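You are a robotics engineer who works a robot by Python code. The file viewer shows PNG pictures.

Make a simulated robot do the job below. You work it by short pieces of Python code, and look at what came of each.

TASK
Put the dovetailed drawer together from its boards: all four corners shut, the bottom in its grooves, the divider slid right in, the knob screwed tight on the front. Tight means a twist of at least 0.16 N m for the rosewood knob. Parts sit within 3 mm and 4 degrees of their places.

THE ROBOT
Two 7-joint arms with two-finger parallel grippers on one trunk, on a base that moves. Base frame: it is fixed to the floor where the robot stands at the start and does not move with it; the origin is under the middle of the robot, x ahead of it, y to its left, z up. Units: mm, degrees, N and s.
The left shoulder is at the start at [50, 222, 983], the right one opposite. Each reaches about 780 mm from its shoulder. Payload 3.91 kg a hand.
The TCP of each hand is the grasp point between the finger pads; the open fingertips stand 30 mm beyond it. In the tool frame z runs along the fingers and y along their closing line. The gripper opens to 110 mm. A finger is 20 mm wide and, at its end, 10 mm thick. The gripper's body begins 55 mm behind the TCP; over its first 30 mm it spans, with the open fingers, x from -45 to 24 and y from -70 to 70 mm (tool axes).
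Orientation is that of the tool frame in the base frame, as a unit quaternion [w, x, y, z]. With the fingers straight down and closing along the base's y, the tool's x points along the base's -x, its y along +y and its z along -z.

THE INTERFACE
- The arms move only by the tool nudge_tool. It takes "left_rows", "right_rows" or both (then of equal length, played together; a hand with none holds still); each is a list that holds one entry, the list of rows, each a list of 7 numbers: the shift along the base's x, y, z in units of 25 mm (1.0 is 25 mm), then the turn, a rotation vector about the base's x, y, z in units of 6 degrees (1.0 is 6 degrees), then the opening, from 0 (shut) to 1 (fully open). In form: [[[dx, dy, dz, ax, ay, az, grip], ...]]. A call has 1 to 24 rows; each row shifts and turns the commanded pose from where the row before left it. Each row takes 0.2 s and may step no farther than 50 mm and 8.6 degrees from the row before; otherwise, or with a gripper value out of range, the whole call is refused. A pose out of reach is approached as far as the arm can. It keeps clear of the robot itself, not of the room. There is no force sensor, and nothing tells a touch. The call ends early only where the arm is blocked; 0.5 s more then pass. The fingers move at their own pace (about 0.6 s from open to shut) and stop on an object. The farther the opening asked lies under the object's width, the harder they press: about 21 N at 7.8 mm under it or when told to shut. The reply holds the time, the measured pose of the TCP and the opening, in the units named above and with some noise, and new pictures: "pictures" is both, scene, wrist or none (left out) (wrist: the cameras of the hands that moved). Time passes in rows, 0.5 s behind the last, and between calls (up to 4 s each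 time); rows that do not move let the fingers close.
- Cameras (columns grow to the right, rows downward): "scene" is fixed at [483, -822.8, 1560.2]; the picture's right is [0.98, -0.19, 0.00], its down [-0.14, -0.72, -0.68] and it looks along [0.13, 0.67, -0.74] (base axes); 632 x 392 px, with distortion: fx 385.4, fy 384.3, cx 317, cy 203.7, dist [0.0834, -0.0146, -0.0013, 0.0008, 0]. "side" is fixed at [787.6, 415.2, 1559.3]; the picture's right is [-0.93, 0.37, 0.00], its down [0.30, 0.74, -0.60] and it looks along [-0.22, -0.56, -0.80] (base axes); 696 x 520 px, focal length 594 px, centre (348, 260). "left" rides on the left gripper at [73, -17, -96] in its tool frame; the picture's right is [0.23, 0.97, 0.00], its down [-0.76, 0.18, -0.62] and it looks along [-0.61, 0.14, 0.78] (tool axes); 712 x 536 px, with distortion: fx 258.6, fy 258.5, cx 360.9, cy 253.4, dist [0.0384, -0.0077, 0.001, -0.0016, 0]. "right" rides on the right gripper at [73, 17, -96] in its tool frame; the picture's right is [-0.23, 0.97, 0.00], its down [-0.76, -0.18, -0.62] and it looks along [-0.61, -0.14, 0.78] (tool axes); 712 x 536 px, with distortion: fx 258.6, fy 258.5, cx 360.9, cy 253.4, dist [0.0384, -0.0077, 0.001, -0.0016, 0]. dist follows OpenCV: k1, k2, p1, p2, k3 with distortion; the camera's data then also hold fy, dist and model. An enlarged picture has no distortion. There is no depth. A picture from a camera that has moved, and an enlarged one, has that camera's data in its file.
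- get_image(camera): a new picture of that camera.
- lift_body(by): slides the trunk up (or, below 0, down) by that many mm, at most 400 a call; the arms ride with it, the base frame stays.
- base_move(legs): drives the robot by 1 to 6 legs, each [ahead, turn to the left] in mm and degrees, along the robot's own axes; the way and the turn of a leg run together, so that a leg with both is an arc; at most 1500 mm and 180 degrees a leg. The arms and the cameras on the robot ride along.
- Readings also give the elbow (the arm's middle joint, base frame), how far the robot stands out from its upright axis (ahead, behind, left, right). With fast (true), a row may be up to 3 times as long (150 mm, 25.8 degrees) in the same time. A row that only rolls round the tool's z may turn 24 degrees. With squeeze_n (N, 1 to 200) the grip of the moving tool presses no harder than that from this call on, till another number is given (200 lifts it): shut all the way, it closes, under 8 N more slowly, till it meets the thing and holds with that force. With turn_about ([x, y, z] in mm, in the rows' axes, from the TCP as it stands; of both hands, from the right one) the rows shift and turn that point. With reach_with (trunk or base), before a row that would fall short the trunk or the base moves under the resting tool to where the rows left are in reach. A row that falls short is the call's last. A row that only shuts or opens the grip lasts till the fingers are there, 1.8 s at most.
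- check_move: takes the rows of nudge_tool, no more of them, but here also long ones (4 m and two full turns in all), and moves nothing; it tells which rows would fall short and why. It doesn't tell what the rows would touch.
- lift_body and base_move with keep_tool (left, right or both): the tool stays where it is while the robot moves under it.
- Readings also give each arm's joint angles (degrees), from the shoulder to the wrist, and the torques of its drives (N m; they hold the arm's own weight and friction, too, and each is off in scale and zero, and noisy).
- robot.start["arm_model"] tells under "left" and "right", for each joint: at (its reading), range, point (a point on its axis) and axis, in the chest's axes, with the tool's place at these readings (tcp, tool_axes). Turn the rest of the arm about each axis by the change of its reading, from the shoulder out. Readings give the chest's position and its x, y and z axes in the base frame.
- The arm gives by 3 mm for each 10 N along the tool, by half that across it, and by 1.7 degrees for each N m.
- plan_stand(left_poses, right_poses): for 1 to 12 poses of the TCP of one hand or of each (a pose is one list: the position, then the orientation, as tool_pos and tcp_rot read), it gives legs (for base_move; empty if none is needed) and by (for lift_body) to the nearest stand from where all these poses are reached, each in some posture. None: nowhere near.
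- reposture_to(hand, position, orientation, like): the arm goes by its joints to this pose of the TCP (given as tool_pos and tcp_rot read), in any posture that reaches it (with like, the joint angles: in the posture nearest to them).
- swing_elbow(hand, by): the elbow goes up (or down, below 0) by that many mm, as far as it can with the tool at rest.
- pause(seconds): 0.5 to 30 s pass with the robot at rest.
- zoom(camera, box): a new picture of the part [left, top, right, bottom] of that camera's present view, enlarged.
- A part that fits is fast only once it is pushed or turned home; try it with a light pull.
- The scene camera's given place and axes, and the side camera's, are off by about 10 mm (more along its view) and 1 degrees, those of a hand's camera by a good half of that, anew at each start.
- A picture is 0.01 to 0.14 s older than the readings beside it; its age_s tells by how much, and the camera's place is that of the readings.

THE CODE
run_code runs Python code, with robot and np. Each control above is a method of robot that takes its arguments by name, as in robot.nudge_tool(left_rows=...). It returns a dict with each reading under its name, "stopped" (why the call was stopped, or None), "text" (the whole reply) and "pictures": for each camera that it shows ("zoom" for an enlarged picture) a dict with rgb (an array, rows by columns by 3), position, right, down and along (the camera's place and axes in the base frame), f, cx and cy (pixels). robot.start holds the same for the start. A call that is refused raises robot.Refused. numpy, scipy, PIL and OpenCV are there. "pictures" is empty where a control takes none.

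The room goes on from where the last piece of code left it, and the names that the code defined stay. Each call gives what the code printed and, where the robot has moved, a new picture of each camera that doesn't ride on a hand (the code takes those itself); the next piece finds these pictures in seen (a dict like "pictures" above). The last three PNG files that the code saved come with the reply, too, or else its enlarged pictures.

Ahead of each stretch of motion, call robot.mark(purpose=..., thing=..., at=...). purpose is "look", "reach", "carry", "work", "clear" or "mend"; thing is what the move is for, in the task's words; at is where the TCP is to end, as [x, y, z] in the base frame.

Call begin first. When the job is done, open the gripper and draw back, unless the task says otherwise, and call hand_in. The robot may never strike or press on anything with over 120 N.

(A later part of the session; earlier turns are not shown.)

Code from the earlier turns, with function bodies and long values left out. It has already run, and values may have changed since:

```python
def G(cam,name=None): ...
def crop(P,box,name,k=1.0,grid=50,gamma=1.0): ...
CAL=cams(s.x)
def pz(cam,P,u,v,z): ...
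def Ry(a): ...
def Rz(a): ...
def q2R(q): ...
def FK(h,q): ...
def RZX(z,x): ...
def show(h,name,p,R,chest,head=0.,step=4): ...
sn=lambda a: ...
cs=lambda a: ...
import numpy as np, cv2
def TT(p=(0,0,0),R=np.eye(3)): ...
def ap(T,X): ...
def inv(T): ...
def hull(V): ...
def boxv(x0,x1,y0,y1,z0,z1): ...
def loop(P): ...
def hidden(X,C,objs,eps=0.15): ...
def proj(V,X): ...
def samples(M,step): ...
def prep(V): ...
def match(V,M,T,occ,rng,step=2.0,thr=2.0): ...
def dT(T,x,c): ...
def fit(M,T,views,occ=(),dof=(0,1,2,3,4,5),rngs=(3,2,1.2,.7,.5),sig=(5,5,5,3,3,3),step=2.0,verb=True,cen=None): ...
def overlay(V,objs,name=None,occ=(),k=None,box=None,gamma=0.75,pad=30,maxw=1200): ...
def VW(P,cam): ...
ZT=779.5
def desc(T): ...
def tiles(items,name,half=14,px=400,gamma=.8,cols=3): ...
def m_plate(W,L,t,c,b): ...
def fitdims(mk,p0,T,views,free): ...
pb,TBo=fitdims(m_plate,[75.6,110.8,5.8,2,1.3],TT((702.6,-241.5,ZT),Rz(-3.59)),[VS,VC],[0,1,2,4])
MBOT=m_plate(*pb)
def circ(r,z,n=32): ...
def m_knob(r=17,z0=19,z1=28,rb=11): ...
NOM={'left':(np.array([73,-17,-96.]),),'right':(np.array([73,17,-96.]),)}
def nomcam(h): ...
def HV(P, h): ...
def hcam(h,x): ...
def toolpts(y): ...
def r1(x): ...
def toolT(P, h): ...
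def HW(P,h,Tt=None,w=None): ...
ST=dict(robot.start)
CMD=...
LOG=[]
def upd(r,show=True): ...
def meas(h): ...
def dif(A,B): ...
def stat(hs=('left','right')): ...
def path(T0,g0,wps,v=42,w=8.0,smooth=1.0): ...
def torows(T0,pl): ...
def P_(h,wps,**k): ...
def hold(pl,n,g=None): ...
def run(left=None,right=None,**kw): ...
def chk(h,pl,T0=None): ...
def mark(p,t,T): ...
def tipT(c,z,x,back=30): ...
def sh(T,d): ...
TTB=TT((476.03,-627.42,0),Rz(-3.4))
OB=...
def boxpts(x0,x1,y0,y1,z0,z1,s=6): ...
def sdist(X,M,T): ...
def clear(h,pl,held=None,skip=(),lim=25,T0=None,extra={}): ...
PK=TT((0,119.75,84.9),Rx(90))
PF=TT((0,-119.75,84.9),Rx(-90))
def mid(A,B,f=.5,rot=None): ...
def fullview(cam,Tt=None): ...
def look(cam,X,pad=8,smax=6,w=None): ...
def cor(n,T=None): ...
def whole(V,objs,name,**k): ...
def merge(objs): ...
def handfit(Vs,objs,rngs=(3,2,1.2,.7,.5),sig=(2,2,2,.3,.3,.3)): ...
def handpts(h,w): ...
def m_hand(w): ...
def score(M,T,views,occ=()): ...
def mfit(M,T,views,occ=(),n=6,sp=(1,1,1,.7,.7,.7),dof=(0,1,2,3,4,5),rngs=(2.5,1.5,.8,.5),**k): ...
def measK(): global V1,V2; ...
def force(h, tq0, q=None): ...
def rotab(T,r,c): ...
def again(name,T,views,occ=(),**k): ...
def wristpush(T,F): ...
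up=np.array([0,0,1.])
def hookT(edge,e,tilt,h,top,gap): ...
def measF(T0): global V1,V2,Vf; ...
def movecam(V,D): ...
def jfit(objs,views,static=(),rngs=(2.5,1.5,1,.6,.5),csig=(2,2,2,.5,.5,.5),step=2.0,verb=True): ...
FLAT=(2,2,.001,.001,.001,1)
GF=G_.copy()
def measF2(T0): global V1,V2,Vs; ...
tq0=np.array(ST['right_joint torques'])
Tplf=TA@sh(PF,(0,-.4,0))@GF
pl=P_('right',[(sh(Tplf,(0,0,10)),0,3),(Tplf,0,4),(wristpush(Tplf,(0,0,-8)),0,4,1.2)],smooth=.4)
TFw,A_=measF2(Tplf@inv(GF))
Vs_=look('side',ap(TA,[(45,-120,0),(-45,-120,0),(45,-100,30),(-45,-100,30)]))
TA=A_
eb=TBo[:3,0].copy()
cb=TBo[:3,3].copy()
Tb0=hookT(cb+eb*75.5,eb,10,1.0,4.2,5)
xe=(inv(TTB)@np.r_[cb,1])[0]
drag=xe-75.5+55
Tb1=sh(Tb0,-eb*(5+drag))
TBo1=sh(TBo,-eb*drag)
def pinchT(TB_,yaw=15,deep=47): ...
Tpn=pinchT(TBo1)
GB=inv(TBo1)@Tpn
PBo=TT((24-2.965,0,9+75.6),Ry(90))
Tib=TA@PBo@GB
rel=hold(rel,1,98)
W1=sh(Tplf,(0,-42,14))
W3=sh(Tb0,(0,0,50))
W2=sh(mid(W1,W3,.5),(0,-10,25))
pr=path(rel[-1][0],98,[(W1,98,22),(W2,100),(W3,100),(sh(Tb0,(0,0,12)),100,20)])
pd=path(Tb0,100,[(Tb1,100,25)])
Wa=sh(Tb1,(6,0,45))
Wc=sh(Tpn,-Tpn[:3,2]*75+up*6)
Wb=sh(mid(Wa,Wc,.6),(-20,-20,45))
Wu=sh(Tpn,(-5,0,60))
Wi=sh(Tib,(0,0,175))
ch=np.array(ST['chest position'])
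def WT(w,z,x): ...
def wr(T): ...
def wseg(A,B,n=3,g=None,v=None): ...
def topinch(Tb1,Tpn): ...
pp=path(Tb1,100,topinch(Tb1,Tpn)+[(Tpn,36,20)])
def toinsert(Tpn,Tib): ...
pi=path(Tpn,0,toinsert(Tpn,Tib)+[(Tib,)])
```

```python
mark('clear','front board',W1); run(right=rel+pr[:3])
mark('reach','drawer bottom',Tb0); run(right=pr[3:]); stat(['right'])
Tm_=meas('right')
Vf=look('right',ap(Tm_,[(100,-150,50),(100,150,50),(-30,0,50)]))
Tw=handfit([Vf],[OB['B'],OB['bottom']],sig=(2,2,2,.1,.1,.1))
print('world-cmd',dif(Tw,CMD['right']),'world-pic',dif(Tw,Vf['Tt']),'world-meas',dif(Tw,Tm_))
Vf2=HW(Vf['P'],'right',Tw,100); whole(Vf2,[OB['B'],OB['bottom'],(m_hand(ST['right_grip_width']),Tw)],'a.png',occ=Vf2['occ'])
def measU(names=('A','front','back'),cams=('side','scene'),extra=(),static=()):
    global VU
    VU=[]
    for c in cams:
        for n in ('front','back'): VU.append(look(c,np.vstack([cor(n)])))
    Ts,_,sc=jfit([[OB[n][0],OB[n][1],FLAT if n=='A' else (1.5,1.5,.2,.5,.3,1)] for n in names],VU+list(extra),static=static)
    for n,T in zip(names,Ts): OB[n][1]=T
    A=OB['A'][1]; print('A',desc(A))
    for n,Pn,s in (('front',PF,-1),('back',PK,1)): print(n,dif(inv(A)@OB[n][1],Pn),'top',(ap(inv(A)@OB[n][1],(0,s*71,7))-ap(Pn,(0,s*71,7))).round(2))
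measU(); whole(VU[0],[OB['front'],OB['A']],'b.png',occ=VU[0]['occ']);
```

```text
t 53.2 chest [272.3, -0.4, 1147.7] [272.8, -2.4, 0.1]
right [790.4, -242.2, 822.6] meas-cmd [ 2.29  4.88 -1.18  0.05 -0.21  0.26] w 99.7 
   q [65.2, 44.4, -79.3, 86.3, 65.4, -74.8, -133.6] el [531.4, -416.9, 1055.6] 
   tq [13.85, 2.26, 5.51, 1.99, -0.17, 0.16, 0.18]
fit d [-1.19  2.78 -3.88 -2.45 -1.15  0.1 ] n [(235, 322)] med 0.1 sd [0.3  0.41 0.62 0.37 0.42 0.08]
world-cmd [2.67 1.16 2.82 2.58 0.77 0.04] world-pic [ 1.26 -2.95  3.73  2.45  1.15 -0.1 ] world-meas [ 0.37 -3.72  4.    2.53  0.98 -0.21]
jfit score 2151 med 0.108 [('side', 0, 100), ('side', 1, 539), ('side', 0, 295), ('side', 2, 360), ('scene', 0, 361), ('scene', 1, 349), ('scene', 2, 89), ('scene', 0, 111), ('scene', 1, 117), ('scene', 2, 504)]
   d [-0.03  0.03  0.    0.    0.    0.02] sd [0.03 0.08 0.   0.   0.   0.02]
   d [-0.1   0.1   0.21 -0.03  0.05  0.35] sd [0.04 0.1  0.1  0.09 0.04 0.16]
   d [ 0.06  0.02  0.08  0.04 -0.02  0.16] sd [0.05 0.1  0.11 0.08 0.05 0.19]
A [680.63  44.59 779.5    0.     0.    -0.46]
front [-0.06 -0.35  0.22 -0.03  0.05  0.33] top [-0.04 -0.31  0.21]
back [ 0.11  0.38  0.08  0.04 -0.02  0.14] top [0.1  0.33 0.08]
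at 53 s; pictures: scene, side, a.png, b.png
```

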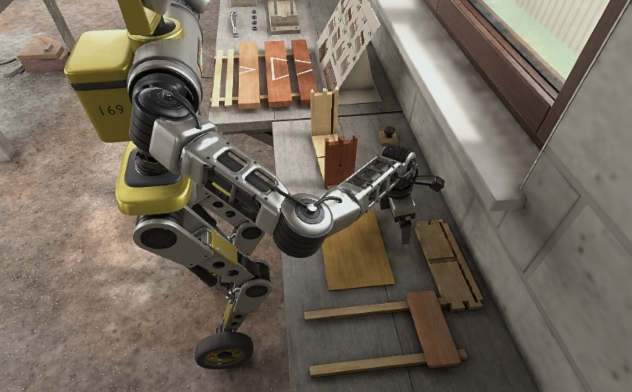

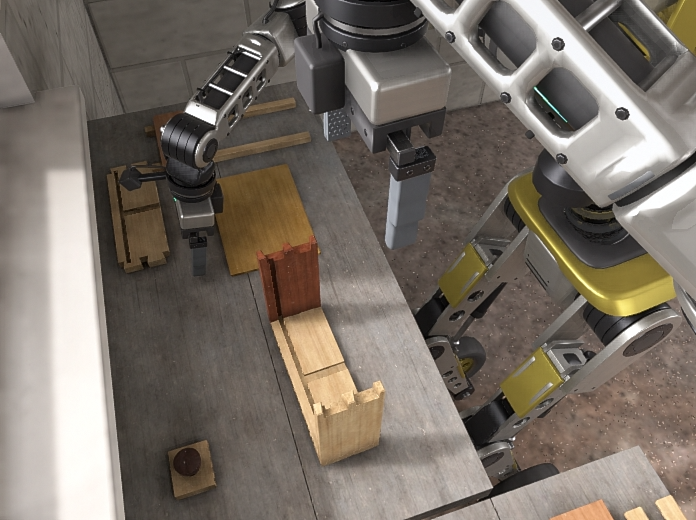

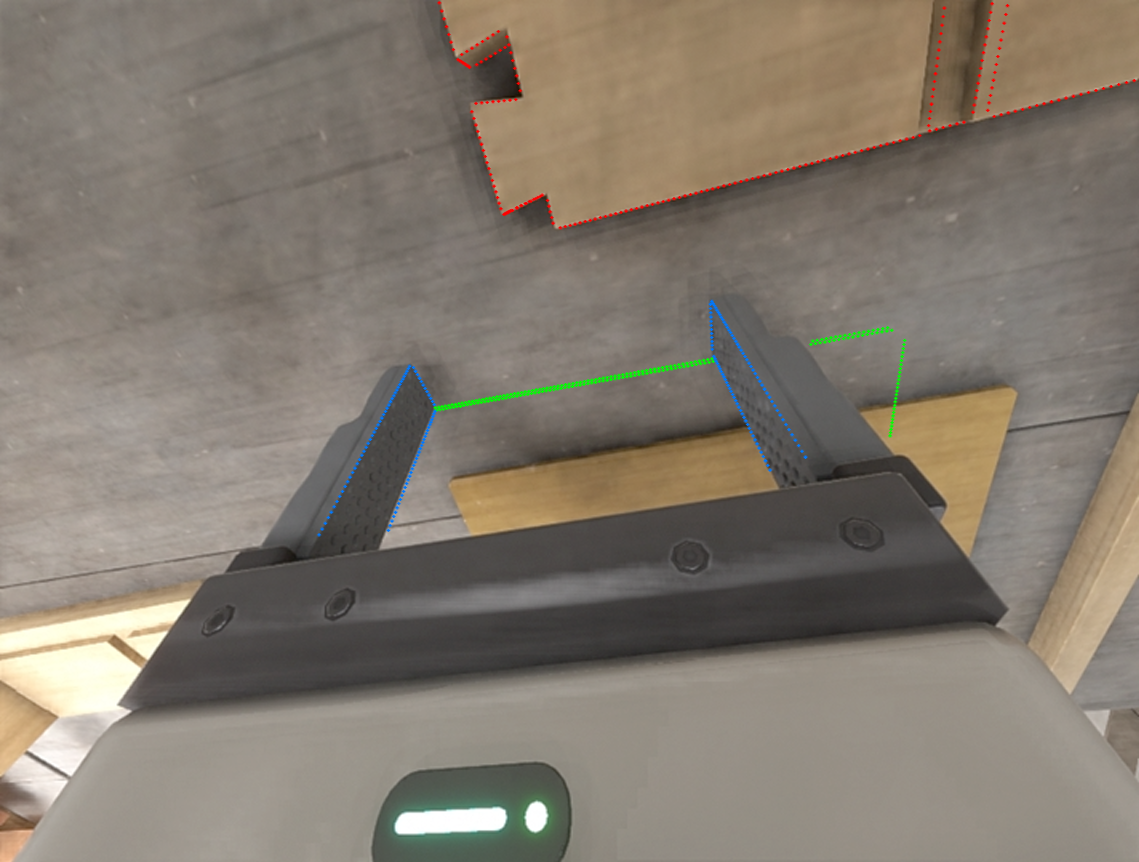

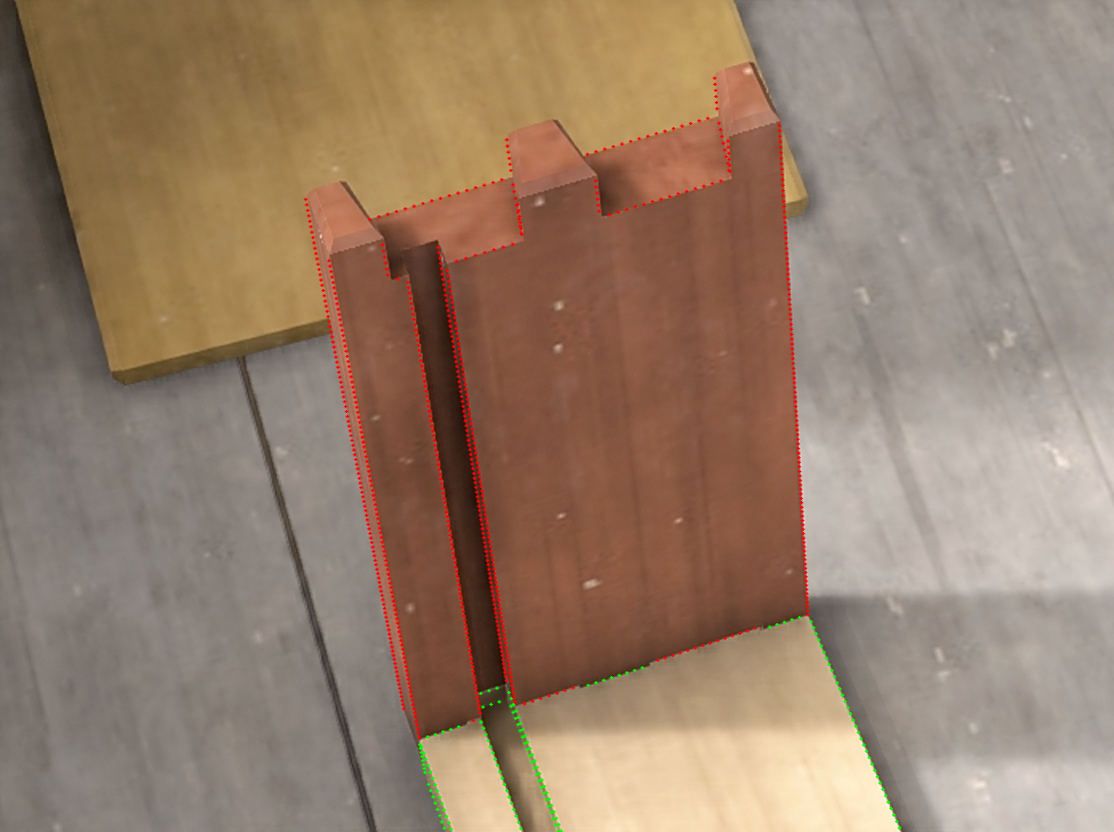

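```python
for r,c in LOG[-3:]: print(r['t'],r['right_tool_pos'],dif(TT(r['right_tool_pos'],q2R(r['right_tcp_rot'])),c['right']),r['right_elbow'],r['right_grip_width'])
V1=look('scene',ap(TBo,[(-130,-190,0),(80,-190,0),(-130,110,0),(80,110,0)])); V2=look('side',ap(TBo,[(-130,-190,0),(80,-190,0),(-130,110,0),(80,110,0)]))
print(pz('side',seen['side'],231,274,785.5),pz('side',seen['side'],287,165,785.5),pz('side',seen['side'],319,251,785.5))
whole(V1,[OB['bottom'],OB['div'],OB['B']],'a.png',k=2); whole(V2,[OB['bottom'],OB['div'],OB['B']],'b.png');
```

```text
47.5 [679.8, -94.5, 880.4] [ 0.78  5.1   9.42  1.49 -0.16 -0.1 ] [451.2, -441.1, 995.8] 79.6
49.5 [680.9, -135.1, 894.2] [-0.25  4.   -1.41 -0.22 -0.18 -0.34] [440.4, -457.5, 1008.7] 98.5
53.2 [790.4, -242.2, 822.6] [ 2.29  4.88 -1.18  0.05 -0.21  0.26] [531.4, -416.9, 1055.6] 99.7
[ 751.01 -177.12  785.5 ] [ 589.19 -383.42  785.5 ] [ 603.71 -169.61  785.5 ]
at 53 s; pictures: a.png, b.png
```

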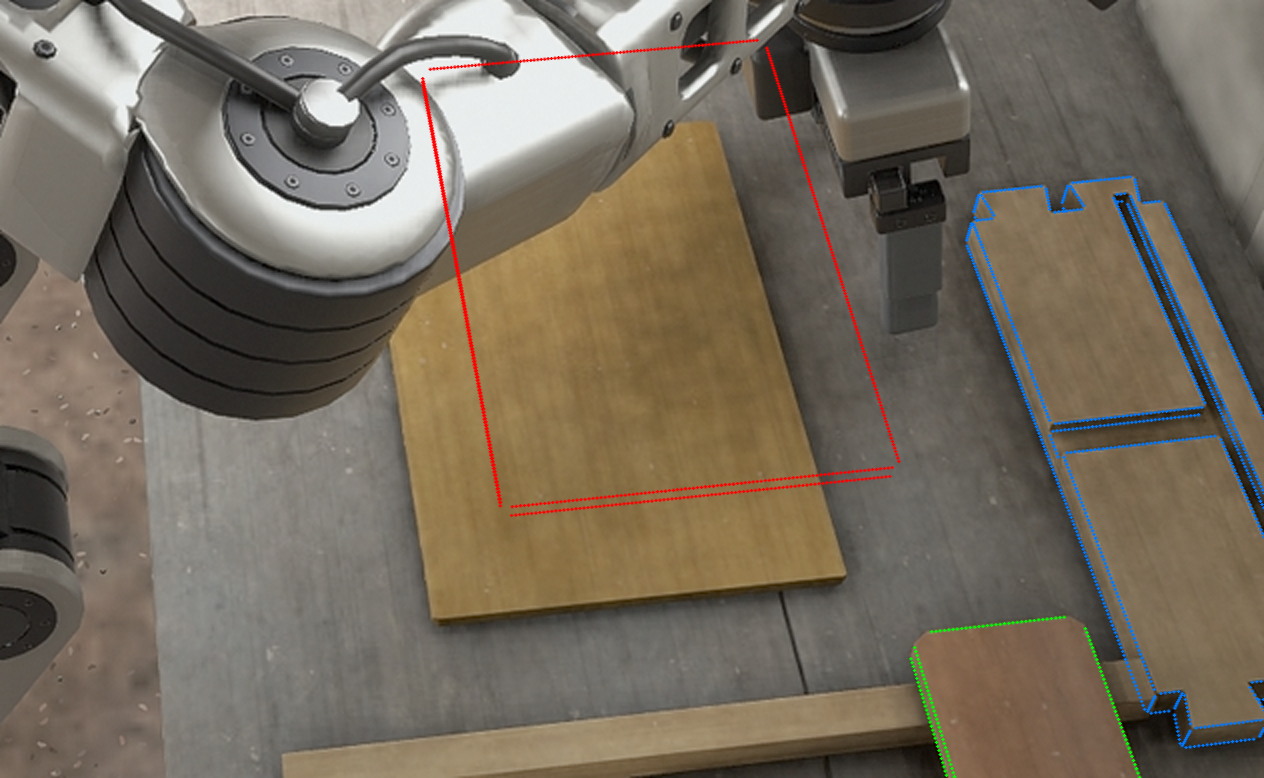

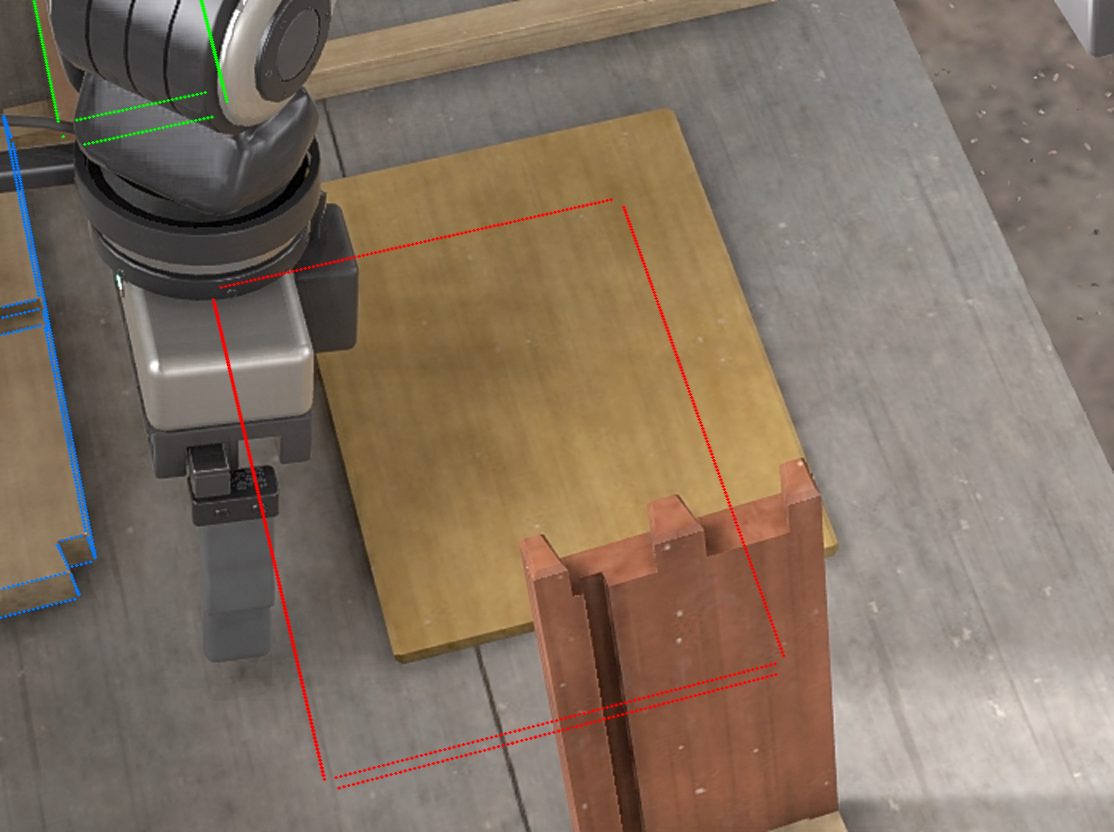

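```python
c1=pz('side',V2,397/1.6,655/1.6,785.5); c2=pz('scene',V1,432/2,620/2,785.5); cb=(c1+c2)/2; cb[2]=ZT
TBo=fit(MBOT,TT(cb,Rz(-3.59)),[V1,V2],occ=[OB['front']],dof=(0,1,5),rngs=(4,2.5,1.5,.7)); OB['bottom'][1]=TBo; print(desc(TBo))
Tw=handfit([Vf],[OB['B'],OB['bottom']],sig=(2,2,2,.1,.1,.1))
print('world-cmd',dif(Tw,CMD['right']),'world-pic',dif(Tw,Vf['Tt']),'world-meas',dif(Tw,Tm_))
Vf2=HW(Vf['P'],'right',Tw,100); whole(Vf2,[OB['B'],OB['bottom'],(m_hand(ST['right_grip_width']),Tw)],'a.png',occ=Vf2['occ'])
eb=TBo[:3,0].copy(); eby=TBo[:3,1].copy(); cb=TBo[:3,3].copy()
Tb0=hookT(cb+eb*75.5,eb,10,1.0,4.2,5)
xe=(inv(TTB)@np.r_[cb,1])[0]; drag=xe-75.5+55; print('drag',drag)
Tb1=sh(Tb0,-eb*(5+drag)); TBo1=sh(TBo,-eb*drag); Tpn=pinchT(TBo1)
CMD['right']=Tw.copy()
pd=P_('right',[(sh(Tb0,(4,0,7)),100,30),(Tb0,100,8),(Tb1,100,25)],smooth=.7)
pp=path(Tb1,100,topinch(Tb1,Tpn)+[(Tpn,36,20)])
clear('right',pd[:4]); chk('right',pd+pp); print([min(round(np.linalg.norm(wr(T)-ch-[50,-222,0])) for T,g in p) for p in (pd,pp)])
```

```text
fit d [ 0.81  1.19  0.    0.    0.   -0.47] n [(375, 540), (324, 327)] med 0.455 sd [0.07 0.14 0.05]
[ 669.05 -280.63  779.5     0.      0.     -4.06]
fit d [-0.45  1.32 -0.28  0.16  0.21 -0.03] n [(352, 373)] med 0.114 sd [0.16 0.18 0.2  0.1  0.16 0.07]
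world-cmd [ 1.85  2.78 -0.62 -0.03 -0.6   0.19] world-pic [ 0.45 -1.32  0.29 -0.16 -0.21  0.03] world-meas [-0.44 -2.09  0.56 -0.08 -0.38 -0.07]
drag 151.6110199962855
clear right 4 [(('fing', 'bottom'), (-1.1, 3)), (('fing', 'table'), (1.1, 3))]
check right 33 rows: every row is in reach
[291, 244]
at 53 s; pictures: scene, side, a.png
```

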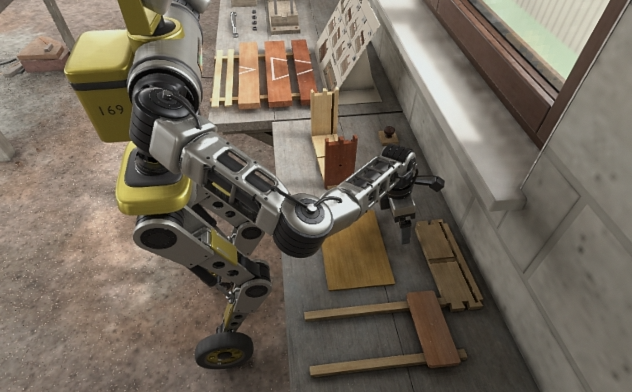

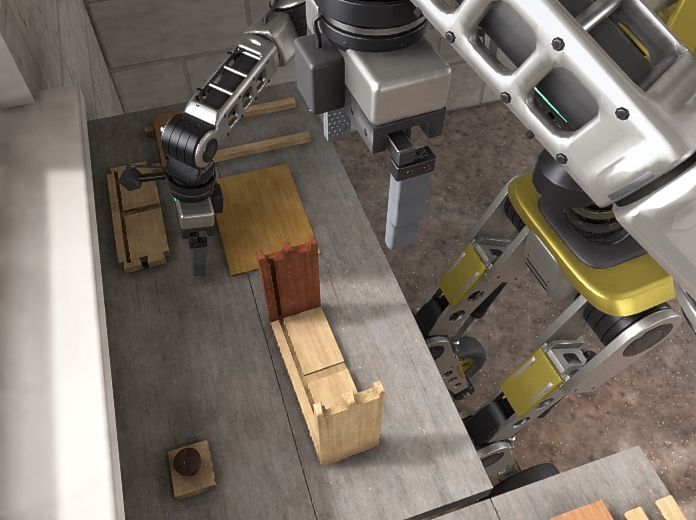

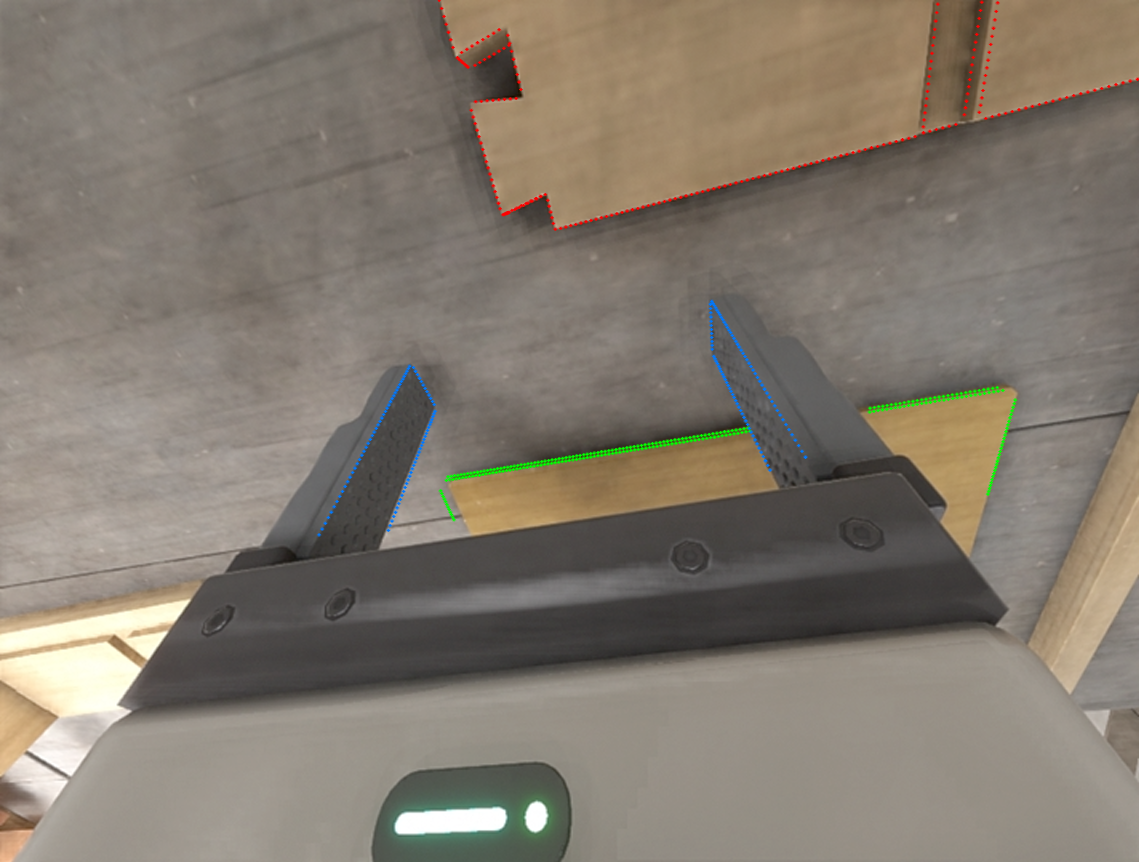

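```python
V1=look('scene',cor('bottom')); V2=look('side',cor('bottom'))
Tb_=mfit(MBOT,TBo,[V1,V2],occ=[OB['front']],n=8,sp=(2,2,.5,.3,.3,1),rngs=(4,2.5,1.5,.7)); print(desc(Tb_))
whole(V1,[(MBOT,Tb_)],'a.png',k=2); whole(V2,[(MBOT,Tb_)],'b.png');
```

```text
mfit [0.47, 0.47, 0.47, 0.47, 0.47, 0.47, 0.47, 0.32] d [-0.12 -1.58 -1.94 -0.48 -0.42  0.16] 2nd [ 0. -0. -0. -0.  0. -0.]
[ 668.93 -282.21  777.56   -0.46   -0.43   -3.9 ]
at 53 s; pictures: a.png, b.png
```

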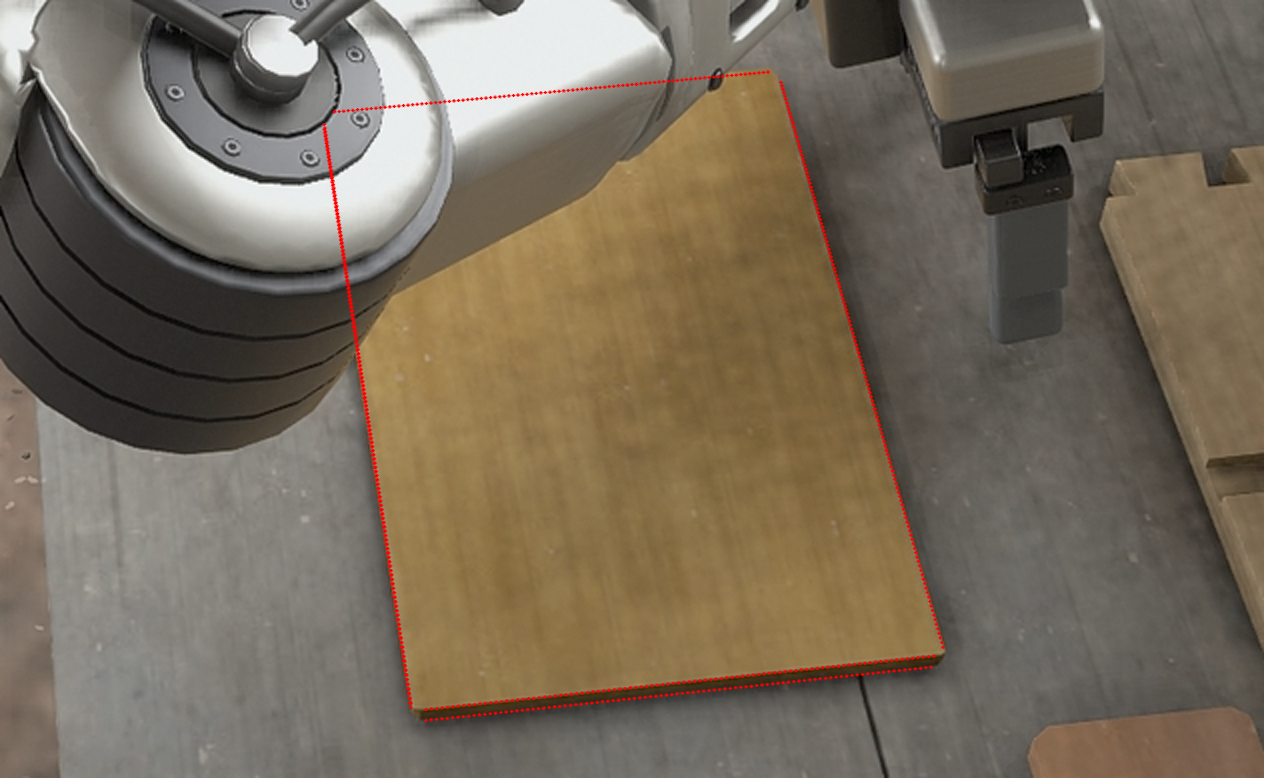

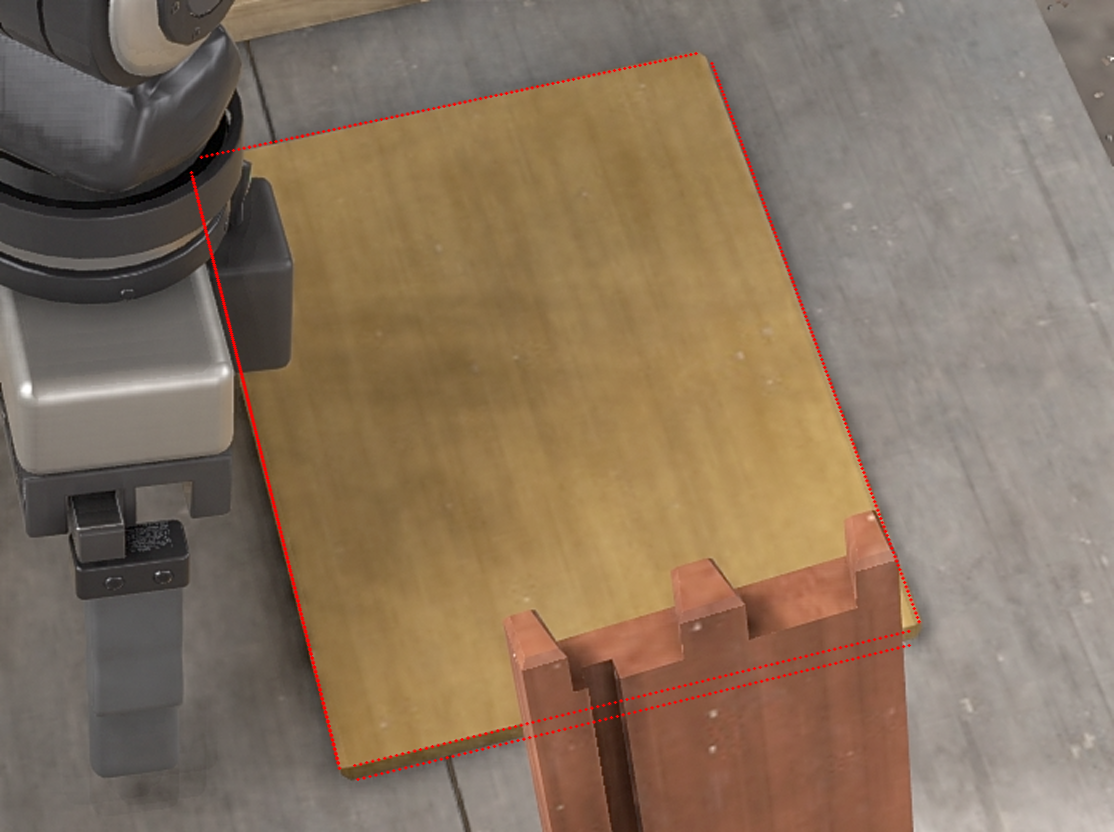

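```python
it=[]
for cam,cs_ in (('scene',[(-1,-1),(1,-1),(1,1)]),('side',[(1,1),(-1,-1),(-1,1)])):
    for u,s_ in cs_:
        X=ap(Tb_,(u*70,s_*106,3)); it.append((look(cam,X),X,[(MBOT,Tb_)]))
tiles(it,'a.png',half=14,px=420,cols=3)
Vs_=[i[0] for i in it]
for n in ('B','div'):
    Vq=[look(c,cor(n)) for c in ('scene','side')]; print(n,dif(fit(OB[n][0],OB[n][1],Vq,rngs=(2,1.2,.7,.5)),OB[n][1]))
```

```text
fit d [-0.01 -0.04  0.2   0.02  0.29  0.02] n [(928, 952), (873, 958)] med 0.091 sd [0.03 0.06 0.07 0.04 0.15 0.02]
B [-0.05 -0.04  0.21  0.02  0.29  0.02]
fit d [-0.19 -0.3   0.82 -0.15  0.09 -0.05] n [(257, 288), (6, 6)] med 0.032 sd [0.26 0.28 0.71 0.17 0.39 0.08]
div [-0.2  -0.32  0.82 -0.15  0.09 -0.05]
at 53 s; pictures: a.png
```

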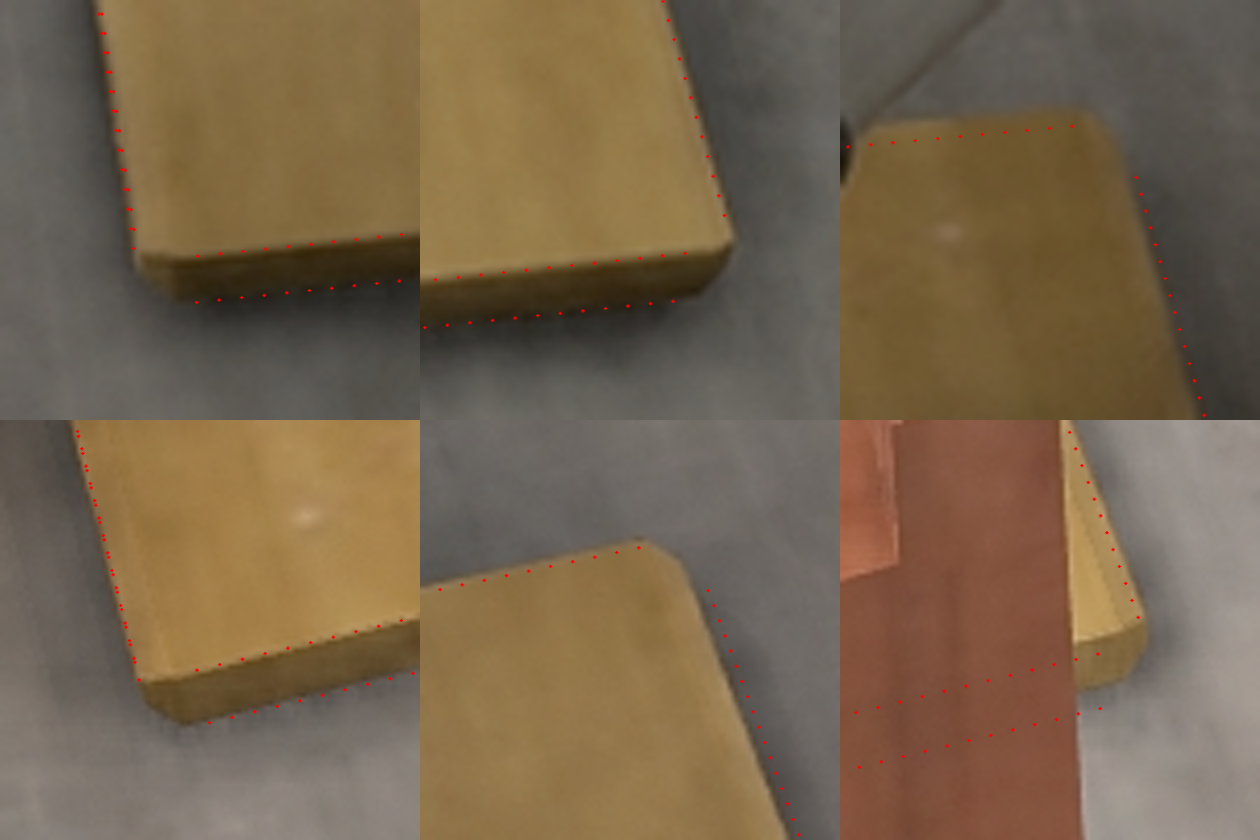

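```python
def armocc(h):
    q=ST[h+'_joint angles']; p,R,P,A=FK(h,q); c=np.array(ST['chest position']); out=[]
    for a,b,r in ((P[1],P[3],62),(P[3],P[5],58)):
        d=(b-a)/np.linalg.norm(b-a); Rr=RZX(d,[.3,.5,.8]); L=np.linalg.norm(b-a)
        out.append((dict(S=[hull([(r*np.cos(t),r*np.sin(t),z) for t in np.arange(8)*np.pi/4 for z in (-50,L+40)])]),TT(a+c,Rr)))
    return out
_look=look
def look(cam,X,**k):
    V=_look(cam,X,**k)
    if cam in CAL:
        V['occ']=V['occ']+armocc('left')+armocc('right')+[(dict(S=[hull(boxv(30,100,-40,40,-131,-91))]),meas(h)) for h in NOM]
    return V
for V in Vs_+[V1,V2]: V['occ']=V['occ']+armocc('right')
best_=[]
for yw in (-5.5,-4.5,-3.5,-2.5,-1.5):
    for dy in (-2,2):
        T=fit(MBOT,TT((669,-281.5+dy,ZT),Rz(yw)),Vs_,occ=[OB['front']],dof=(0,1,5),rngs=(3,2,1.2,.7),verb=False); best_.append((score(MBOT,T,Vs_,[OB['front']]),T)); print(round(best_[-1][0],2),desc(T))
Tb_=max(best_,key=lambda a:a[0])[1]; Tb6=fit(MBOT,Tb_,Vs_,occ=[OB['front']],rngs=(2,1.2,.7)); print(desc(Tb6))
tiles([(V,X,[(MBOT,Tb_)]) for V,X,_ in it],'a.png',half=14,px=420,cols=3)
```

```text
0.41 [ 668.92 -282.93  779.5     0.      0.     -4.05]
0.33 [ 669.13 -279.83  779.5     0.      0.     -4.12]
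0.41 [ 668.92 -282.93  779.5     0.      0.     -4.05]
0.33 [ 669.13 -279.83  779.5     0.      0.     -4.12]
0.41 [ 668.92 -282.93  779.5     0.      0.     -4.05]
0.33 [ 669.13 -279.83  779.5     0.      0.     -4.12]
0.41 [ 668.92 -282.93  779.5     0.      0.     -4.05]
0.33 [ 669.13 -279.83  779.5     0.      0.     -4.12]
0.41 [ 668.92 -282.93  779.5     0.      0.     -4.05]
0.33 [ 669.13 -279.84  779.5     0.      0.     -4.12]
fit d [ 0.1   0.62 -2.96 -1.   -0.41  0.13] n [(196, 207), (156, 167), (51, 51), (133, 143), (103, 112), (46, 47)] med 0.126 sd [0.06 0.1  0.18 0.12 0.14 0.04]
[ 669.04 -282.36  776.55   -0.99   -0.44   -3.92]
at 53 s; pictures: a.png
```

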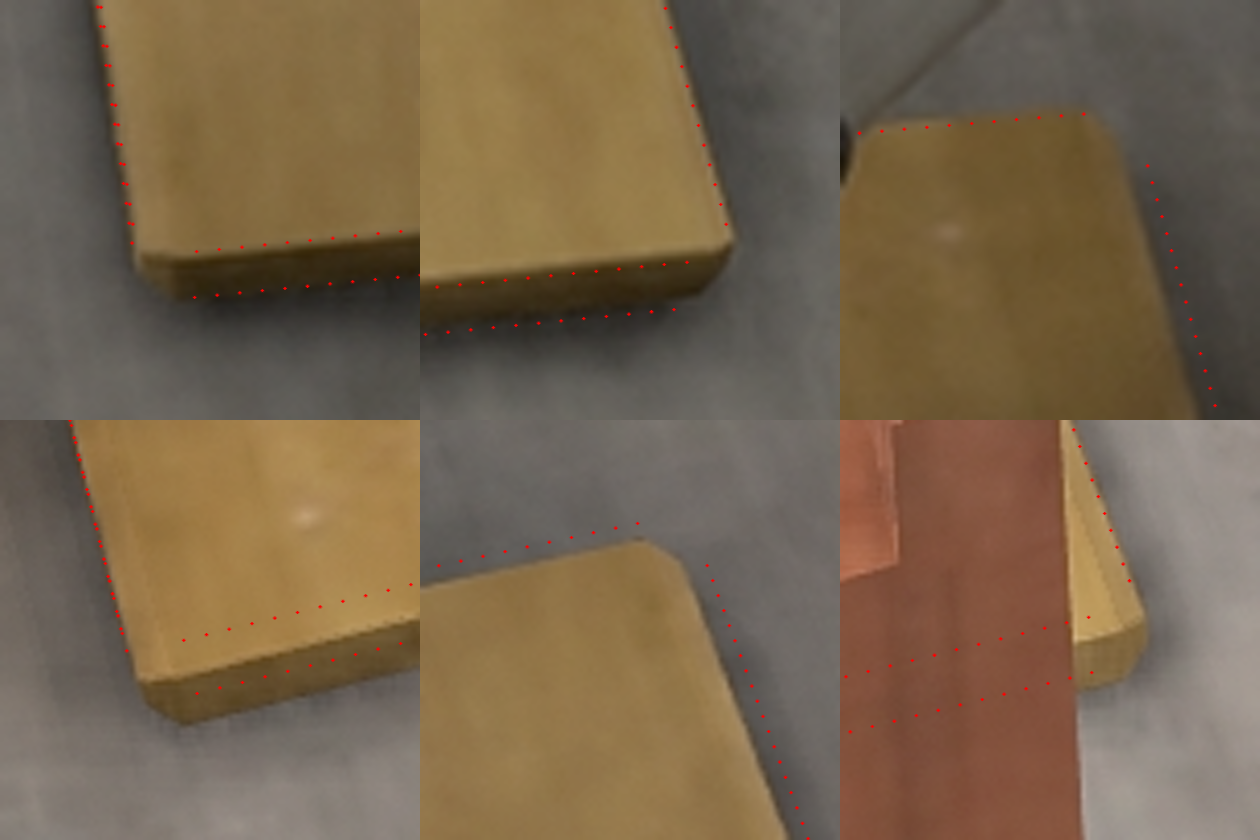

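```python
print(G('side')['age_s'],G('scene')['age_s'],G('right')['age_s'])
r=robot.pause(seconds=1.0); upd(r); stat(['right'])
Xr=ap(TBo,[(-150,-190,0),(80,-190,0),(-150,110,0),(80,110,0)])
V1=look('scene',Xr); V2=look('side',Xr)
whole(V1,[OB['bottom'],OB['div'],OB['B']],'a.png',k=2); whole(V2,[OB['bottom'],OB['front']],'b.png');
```

```text
0.101 0.078 0.041
t 54.2 chest [272.3, -0.3, 1147.7] [272.8, -2.4, 0.1]
right [790.2, -242.4, 822.9] meas-cmd [ 0.24  1.89 -0.26  0.08  0.38  0.07] w 99.7 
   q [65.2, 44.4, -79.3, 86.4, 65.4, -74.8, -133.5] el [531.4, -416.9, 1055.6] 
   tq [13.99, 2.43, 5.52, 1.77, -0.1, 0.08, 0.14]
at 54 s; pictures: scene, side, a.png, b.png
```

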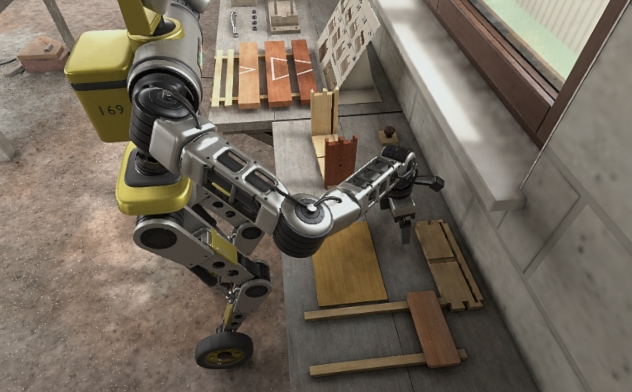

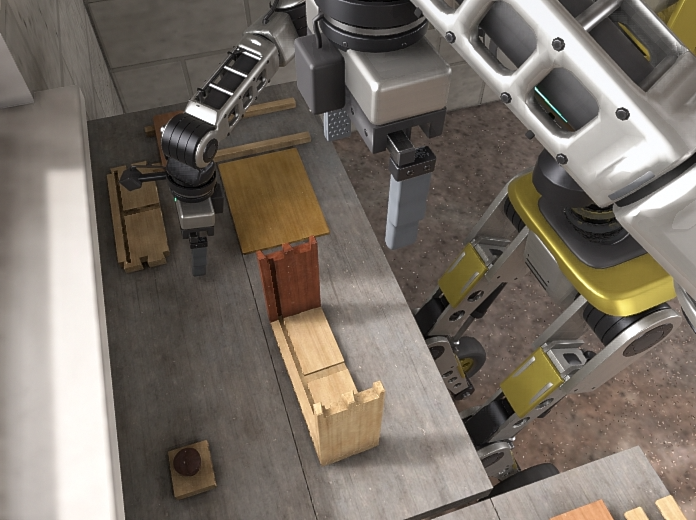

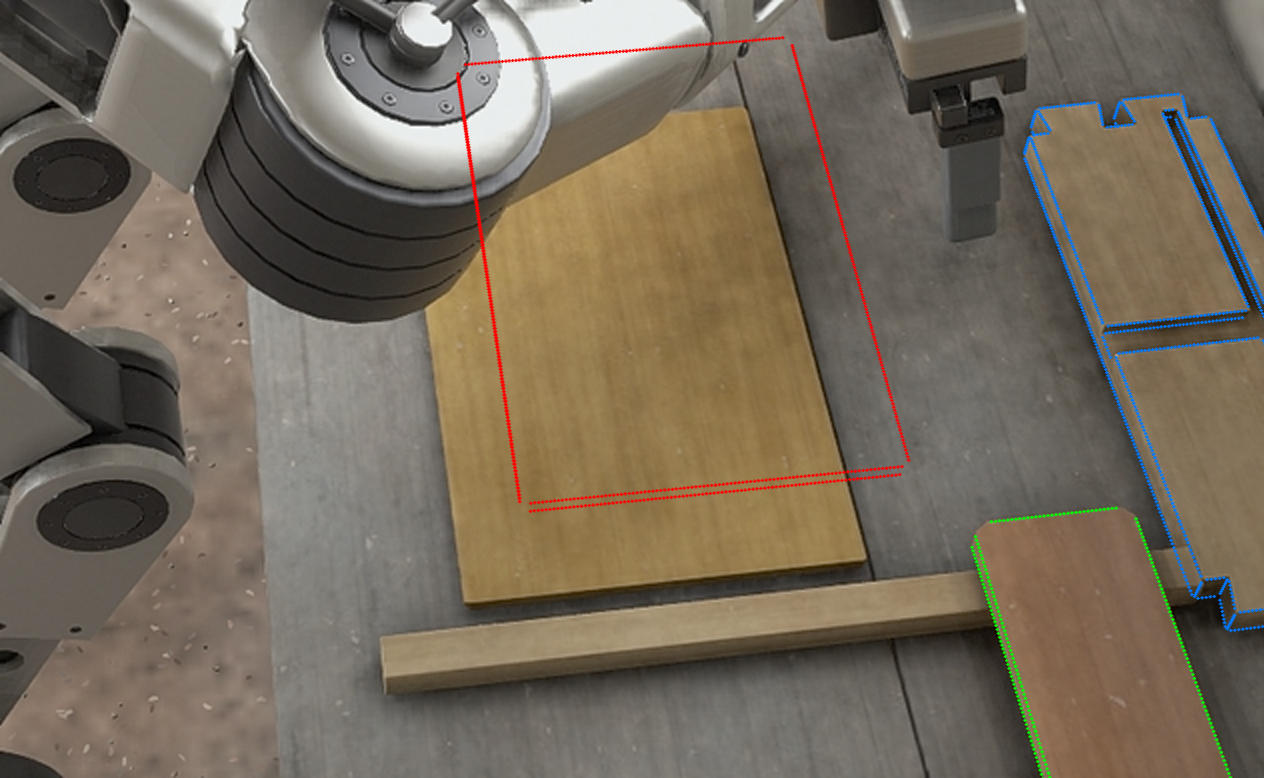

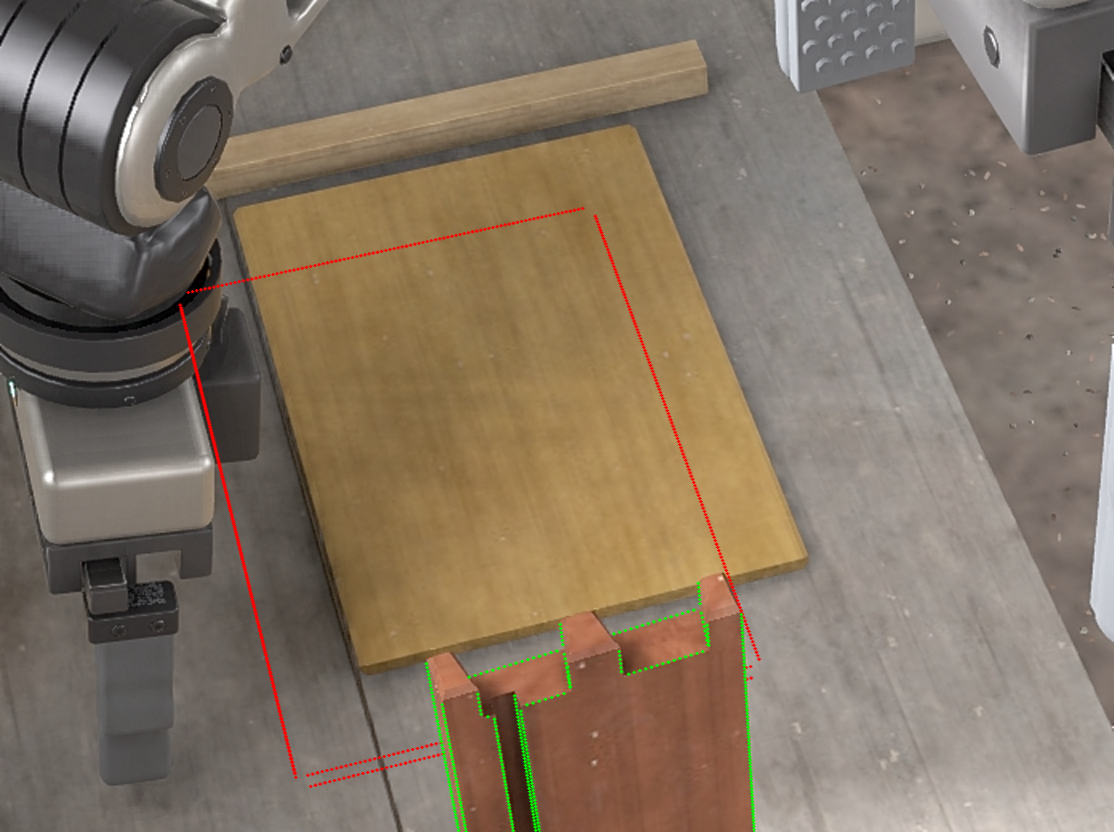

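```python
c1=pz('side',V2,360/1.6,667/1.6,785.5); c2=pz('scene',V1,464/2,602/2,785.5); cb=(c1+c2)/2; cb[2]=ZT
T0=TT(cb,Rz(-3.59)); V1=look('scene',cor('bottom',T0)); V2=look('side',cor('bottom',T0))
TBo=fit(MBOT,T0,[V1,V2],occ=[OB['front']],dof=(0,1,5),rngs=(4,2.5,1.5,.7)); OB['bottom'][1]=TBo; print(desc(TBo))
print(desc(fit(MBOT,TBo,[V1,V2],occ=[OB['front']],rngs=(2.5,1.5,.7))))
whole(V1,[OB['bottom']],'a.png',k=2,occ=V1['occ']);
```

```text
fit d [ 0.14 -0.41  0.    0.    0.   -0.  ] n [(356, 367), (476, 476)] med 0.09 sd [0.03 0.06 0.03]
[ 639.67 -316.67  779.5     0.      0.     -3.59]
fit d [-0.01 -0.03  0.04 -0.06 -0.1   0.  ] n [(356, 367), (475, 475)] med 0.063 sd [0.03 0.06 0.08 0.04 0.08 0.03]
[ 639.66 -316.7   779.54   -0.06   -0.1    -3.59]
at 54 s; pictures: a.png
```

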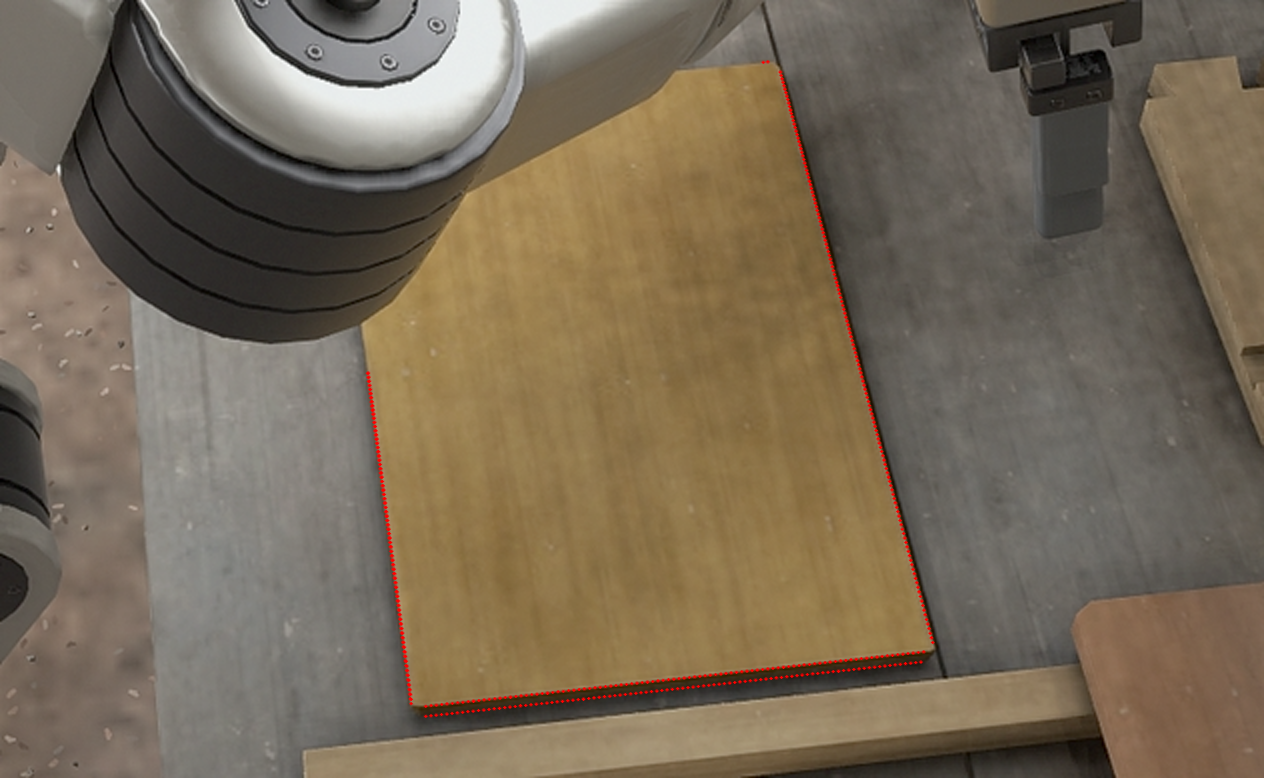

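```python
Tm_=meas('right')
Vf=look('right',ap(Tm_,[(100,-150,50),(100,150,50),(-30,0,50)]))
Tw=handfit([Vf],[OB['B'],OB['bottom']],sig=(2,2,2,.1,.1,.1))
print('world-cmd',dif(Tw,CMD['right']),'world-pic',dif(Tw,Vf['Tt']),'world-meas',dif(Tw,Tm_))
CMD['right']=TT(Tw[:3,3]*.7+.3*CMD['right'][:3,3],mid(Tw,Tm_)[:3,:3])
eb=TBo[:3,0].copy(); eby=TBo[:3,1].copy(); cb=TBo[:3,3].copy()
Tb0=hookT(cb+eb*75.5,eb,10,1.0,4.2,6)
xe=(inv(TTB)@np.r_[cb,1])[0]; drag=xe-75.5+55; print('drag',drag)
Tb1=sh(Tb0,-eb*(6+drag)); TBo1=sh(TBo,-eb*drag); Tpn=pinchT(TBo1)
def topinch(Tb1,Tpn):
    Wa=sh(Tb1,(5,0,28)); Wc=sh(Tpn,-Tpn[:3,2]*62+up*1)
    M1=WT((455,-390,985),(.55,.33,-.76),(.7,-.7,0)); M2=WT((295,-415,895),(.84,.42,-.3),(.4,-.9,0)); M3=WT((212,-365,815),(.95,.28,-.04),(.3,-.9,0))
    return [(sh(Tb1,(5,0,7)),100,12),(Wa,90,25)]+wseg(Wa,M1,2,70)+wseg(M1,M2,2,44)+wseg(M2,M3,2,36)+[(Wc,36,25)]
p0=P_('right',[(sh(Tb0,(10,4,11)),100,35),(sh(Tb0,(1,0,3)),100,10)],smooth=.7)
pd=path(p0[-1][0],100,[(Tb0,100,5),(Tb1,100,22)],smooth=.7)
pp=path(Tb1,100,topinch(Tb1,Tpn)+[(Tpn,36,20)])
clear('right',p0); chk('right',p0+pd+pp); print([min(round(np.linalg.norm(wr(T)-ch-[50,-222,0])) for T,g in p) for p in (pd,pp)])
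mark('reach','drawer bottom',Tb0); run(right=p0); stat(['right'])
Tm_=meas('right')
Vf=look('right',ap(Tm_,[(100,-150,50),(100,150,50),(-30,0,50)]))
Tw=handfit([Vf],[OB['B'],OB['bottom'],OB['div']],sig=(2,2,2,.1,.1,.1))
print('world-cmd',dif(Tw,CMD['right']),'world-pic',dif(Tw,Vf['Tt']),'world-meas',dif(Tw,Tm_))
Vf2=HW(Vf['P'],'right',Tw,100); whole(Vf2,[OB['B'],OB['bottom'],OB['div'],(m_hand(ST['right_grip_width']),Tw)],'a.png',occ=Vf2['occ']);
```

```text
fit d [-1.16  2.05 -2.36 -1.59 -0.95  0.12] n [(236, 276)] med 0.126 sd [0.15 0.28 0.63 0.28 0.16 0.07]
world-cmd [ 0.57 -0.91  2.3   1.76  1.16 -0.21] world-pic [ 1.19 -2.12  2.28  1.59  0.95 -0.12] world-meas [ 0.33 -2.8   2.56  1.68  0.78 -0.29]
drag 124.41759136660016
clear right 5 [(('fing', 'table'), (4.0, 4)), (('fing', 'bottom'), (7.3, 4))]
check right 34 rows: every row is in reach
[299, 269]
t 55.6 chest [272.3, -0.3, 1147.7] [272.8, -2.4, 0.1]
right [723.9, -320.1, 813.2] meas-cmd [-3.3   2.   -1.58 -0.52 -0.32  0.21] w 99.7 
   q [59.5, 62.0, -78.9, 99.8, 65.5, -69.5, -136.0] el [462.7, -476.5, 1073.8] 
   tq [10.95, 3.99, 5.46, 1.45, -0.05, 0.09, 0.1]
fit d [ 0.35  0.3  -1.22 -0.73  0.27  0.4 ] n [(220, 258)] med 0.133 sd [0.24 0.36 0.26 0.21 0.22 0.07]
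world-cmd [-2.15  1.51 -2.94  0.3  -0.49 -0.19] world-pic [-0.35 -0.31  1.22  0.73 -0.27 -0.4 ] world-meas [ 1.15 -0.49 -1.36  0.82 -0.17 -0.4 ]
at 56 s; pictures: scene, side, a.png
```

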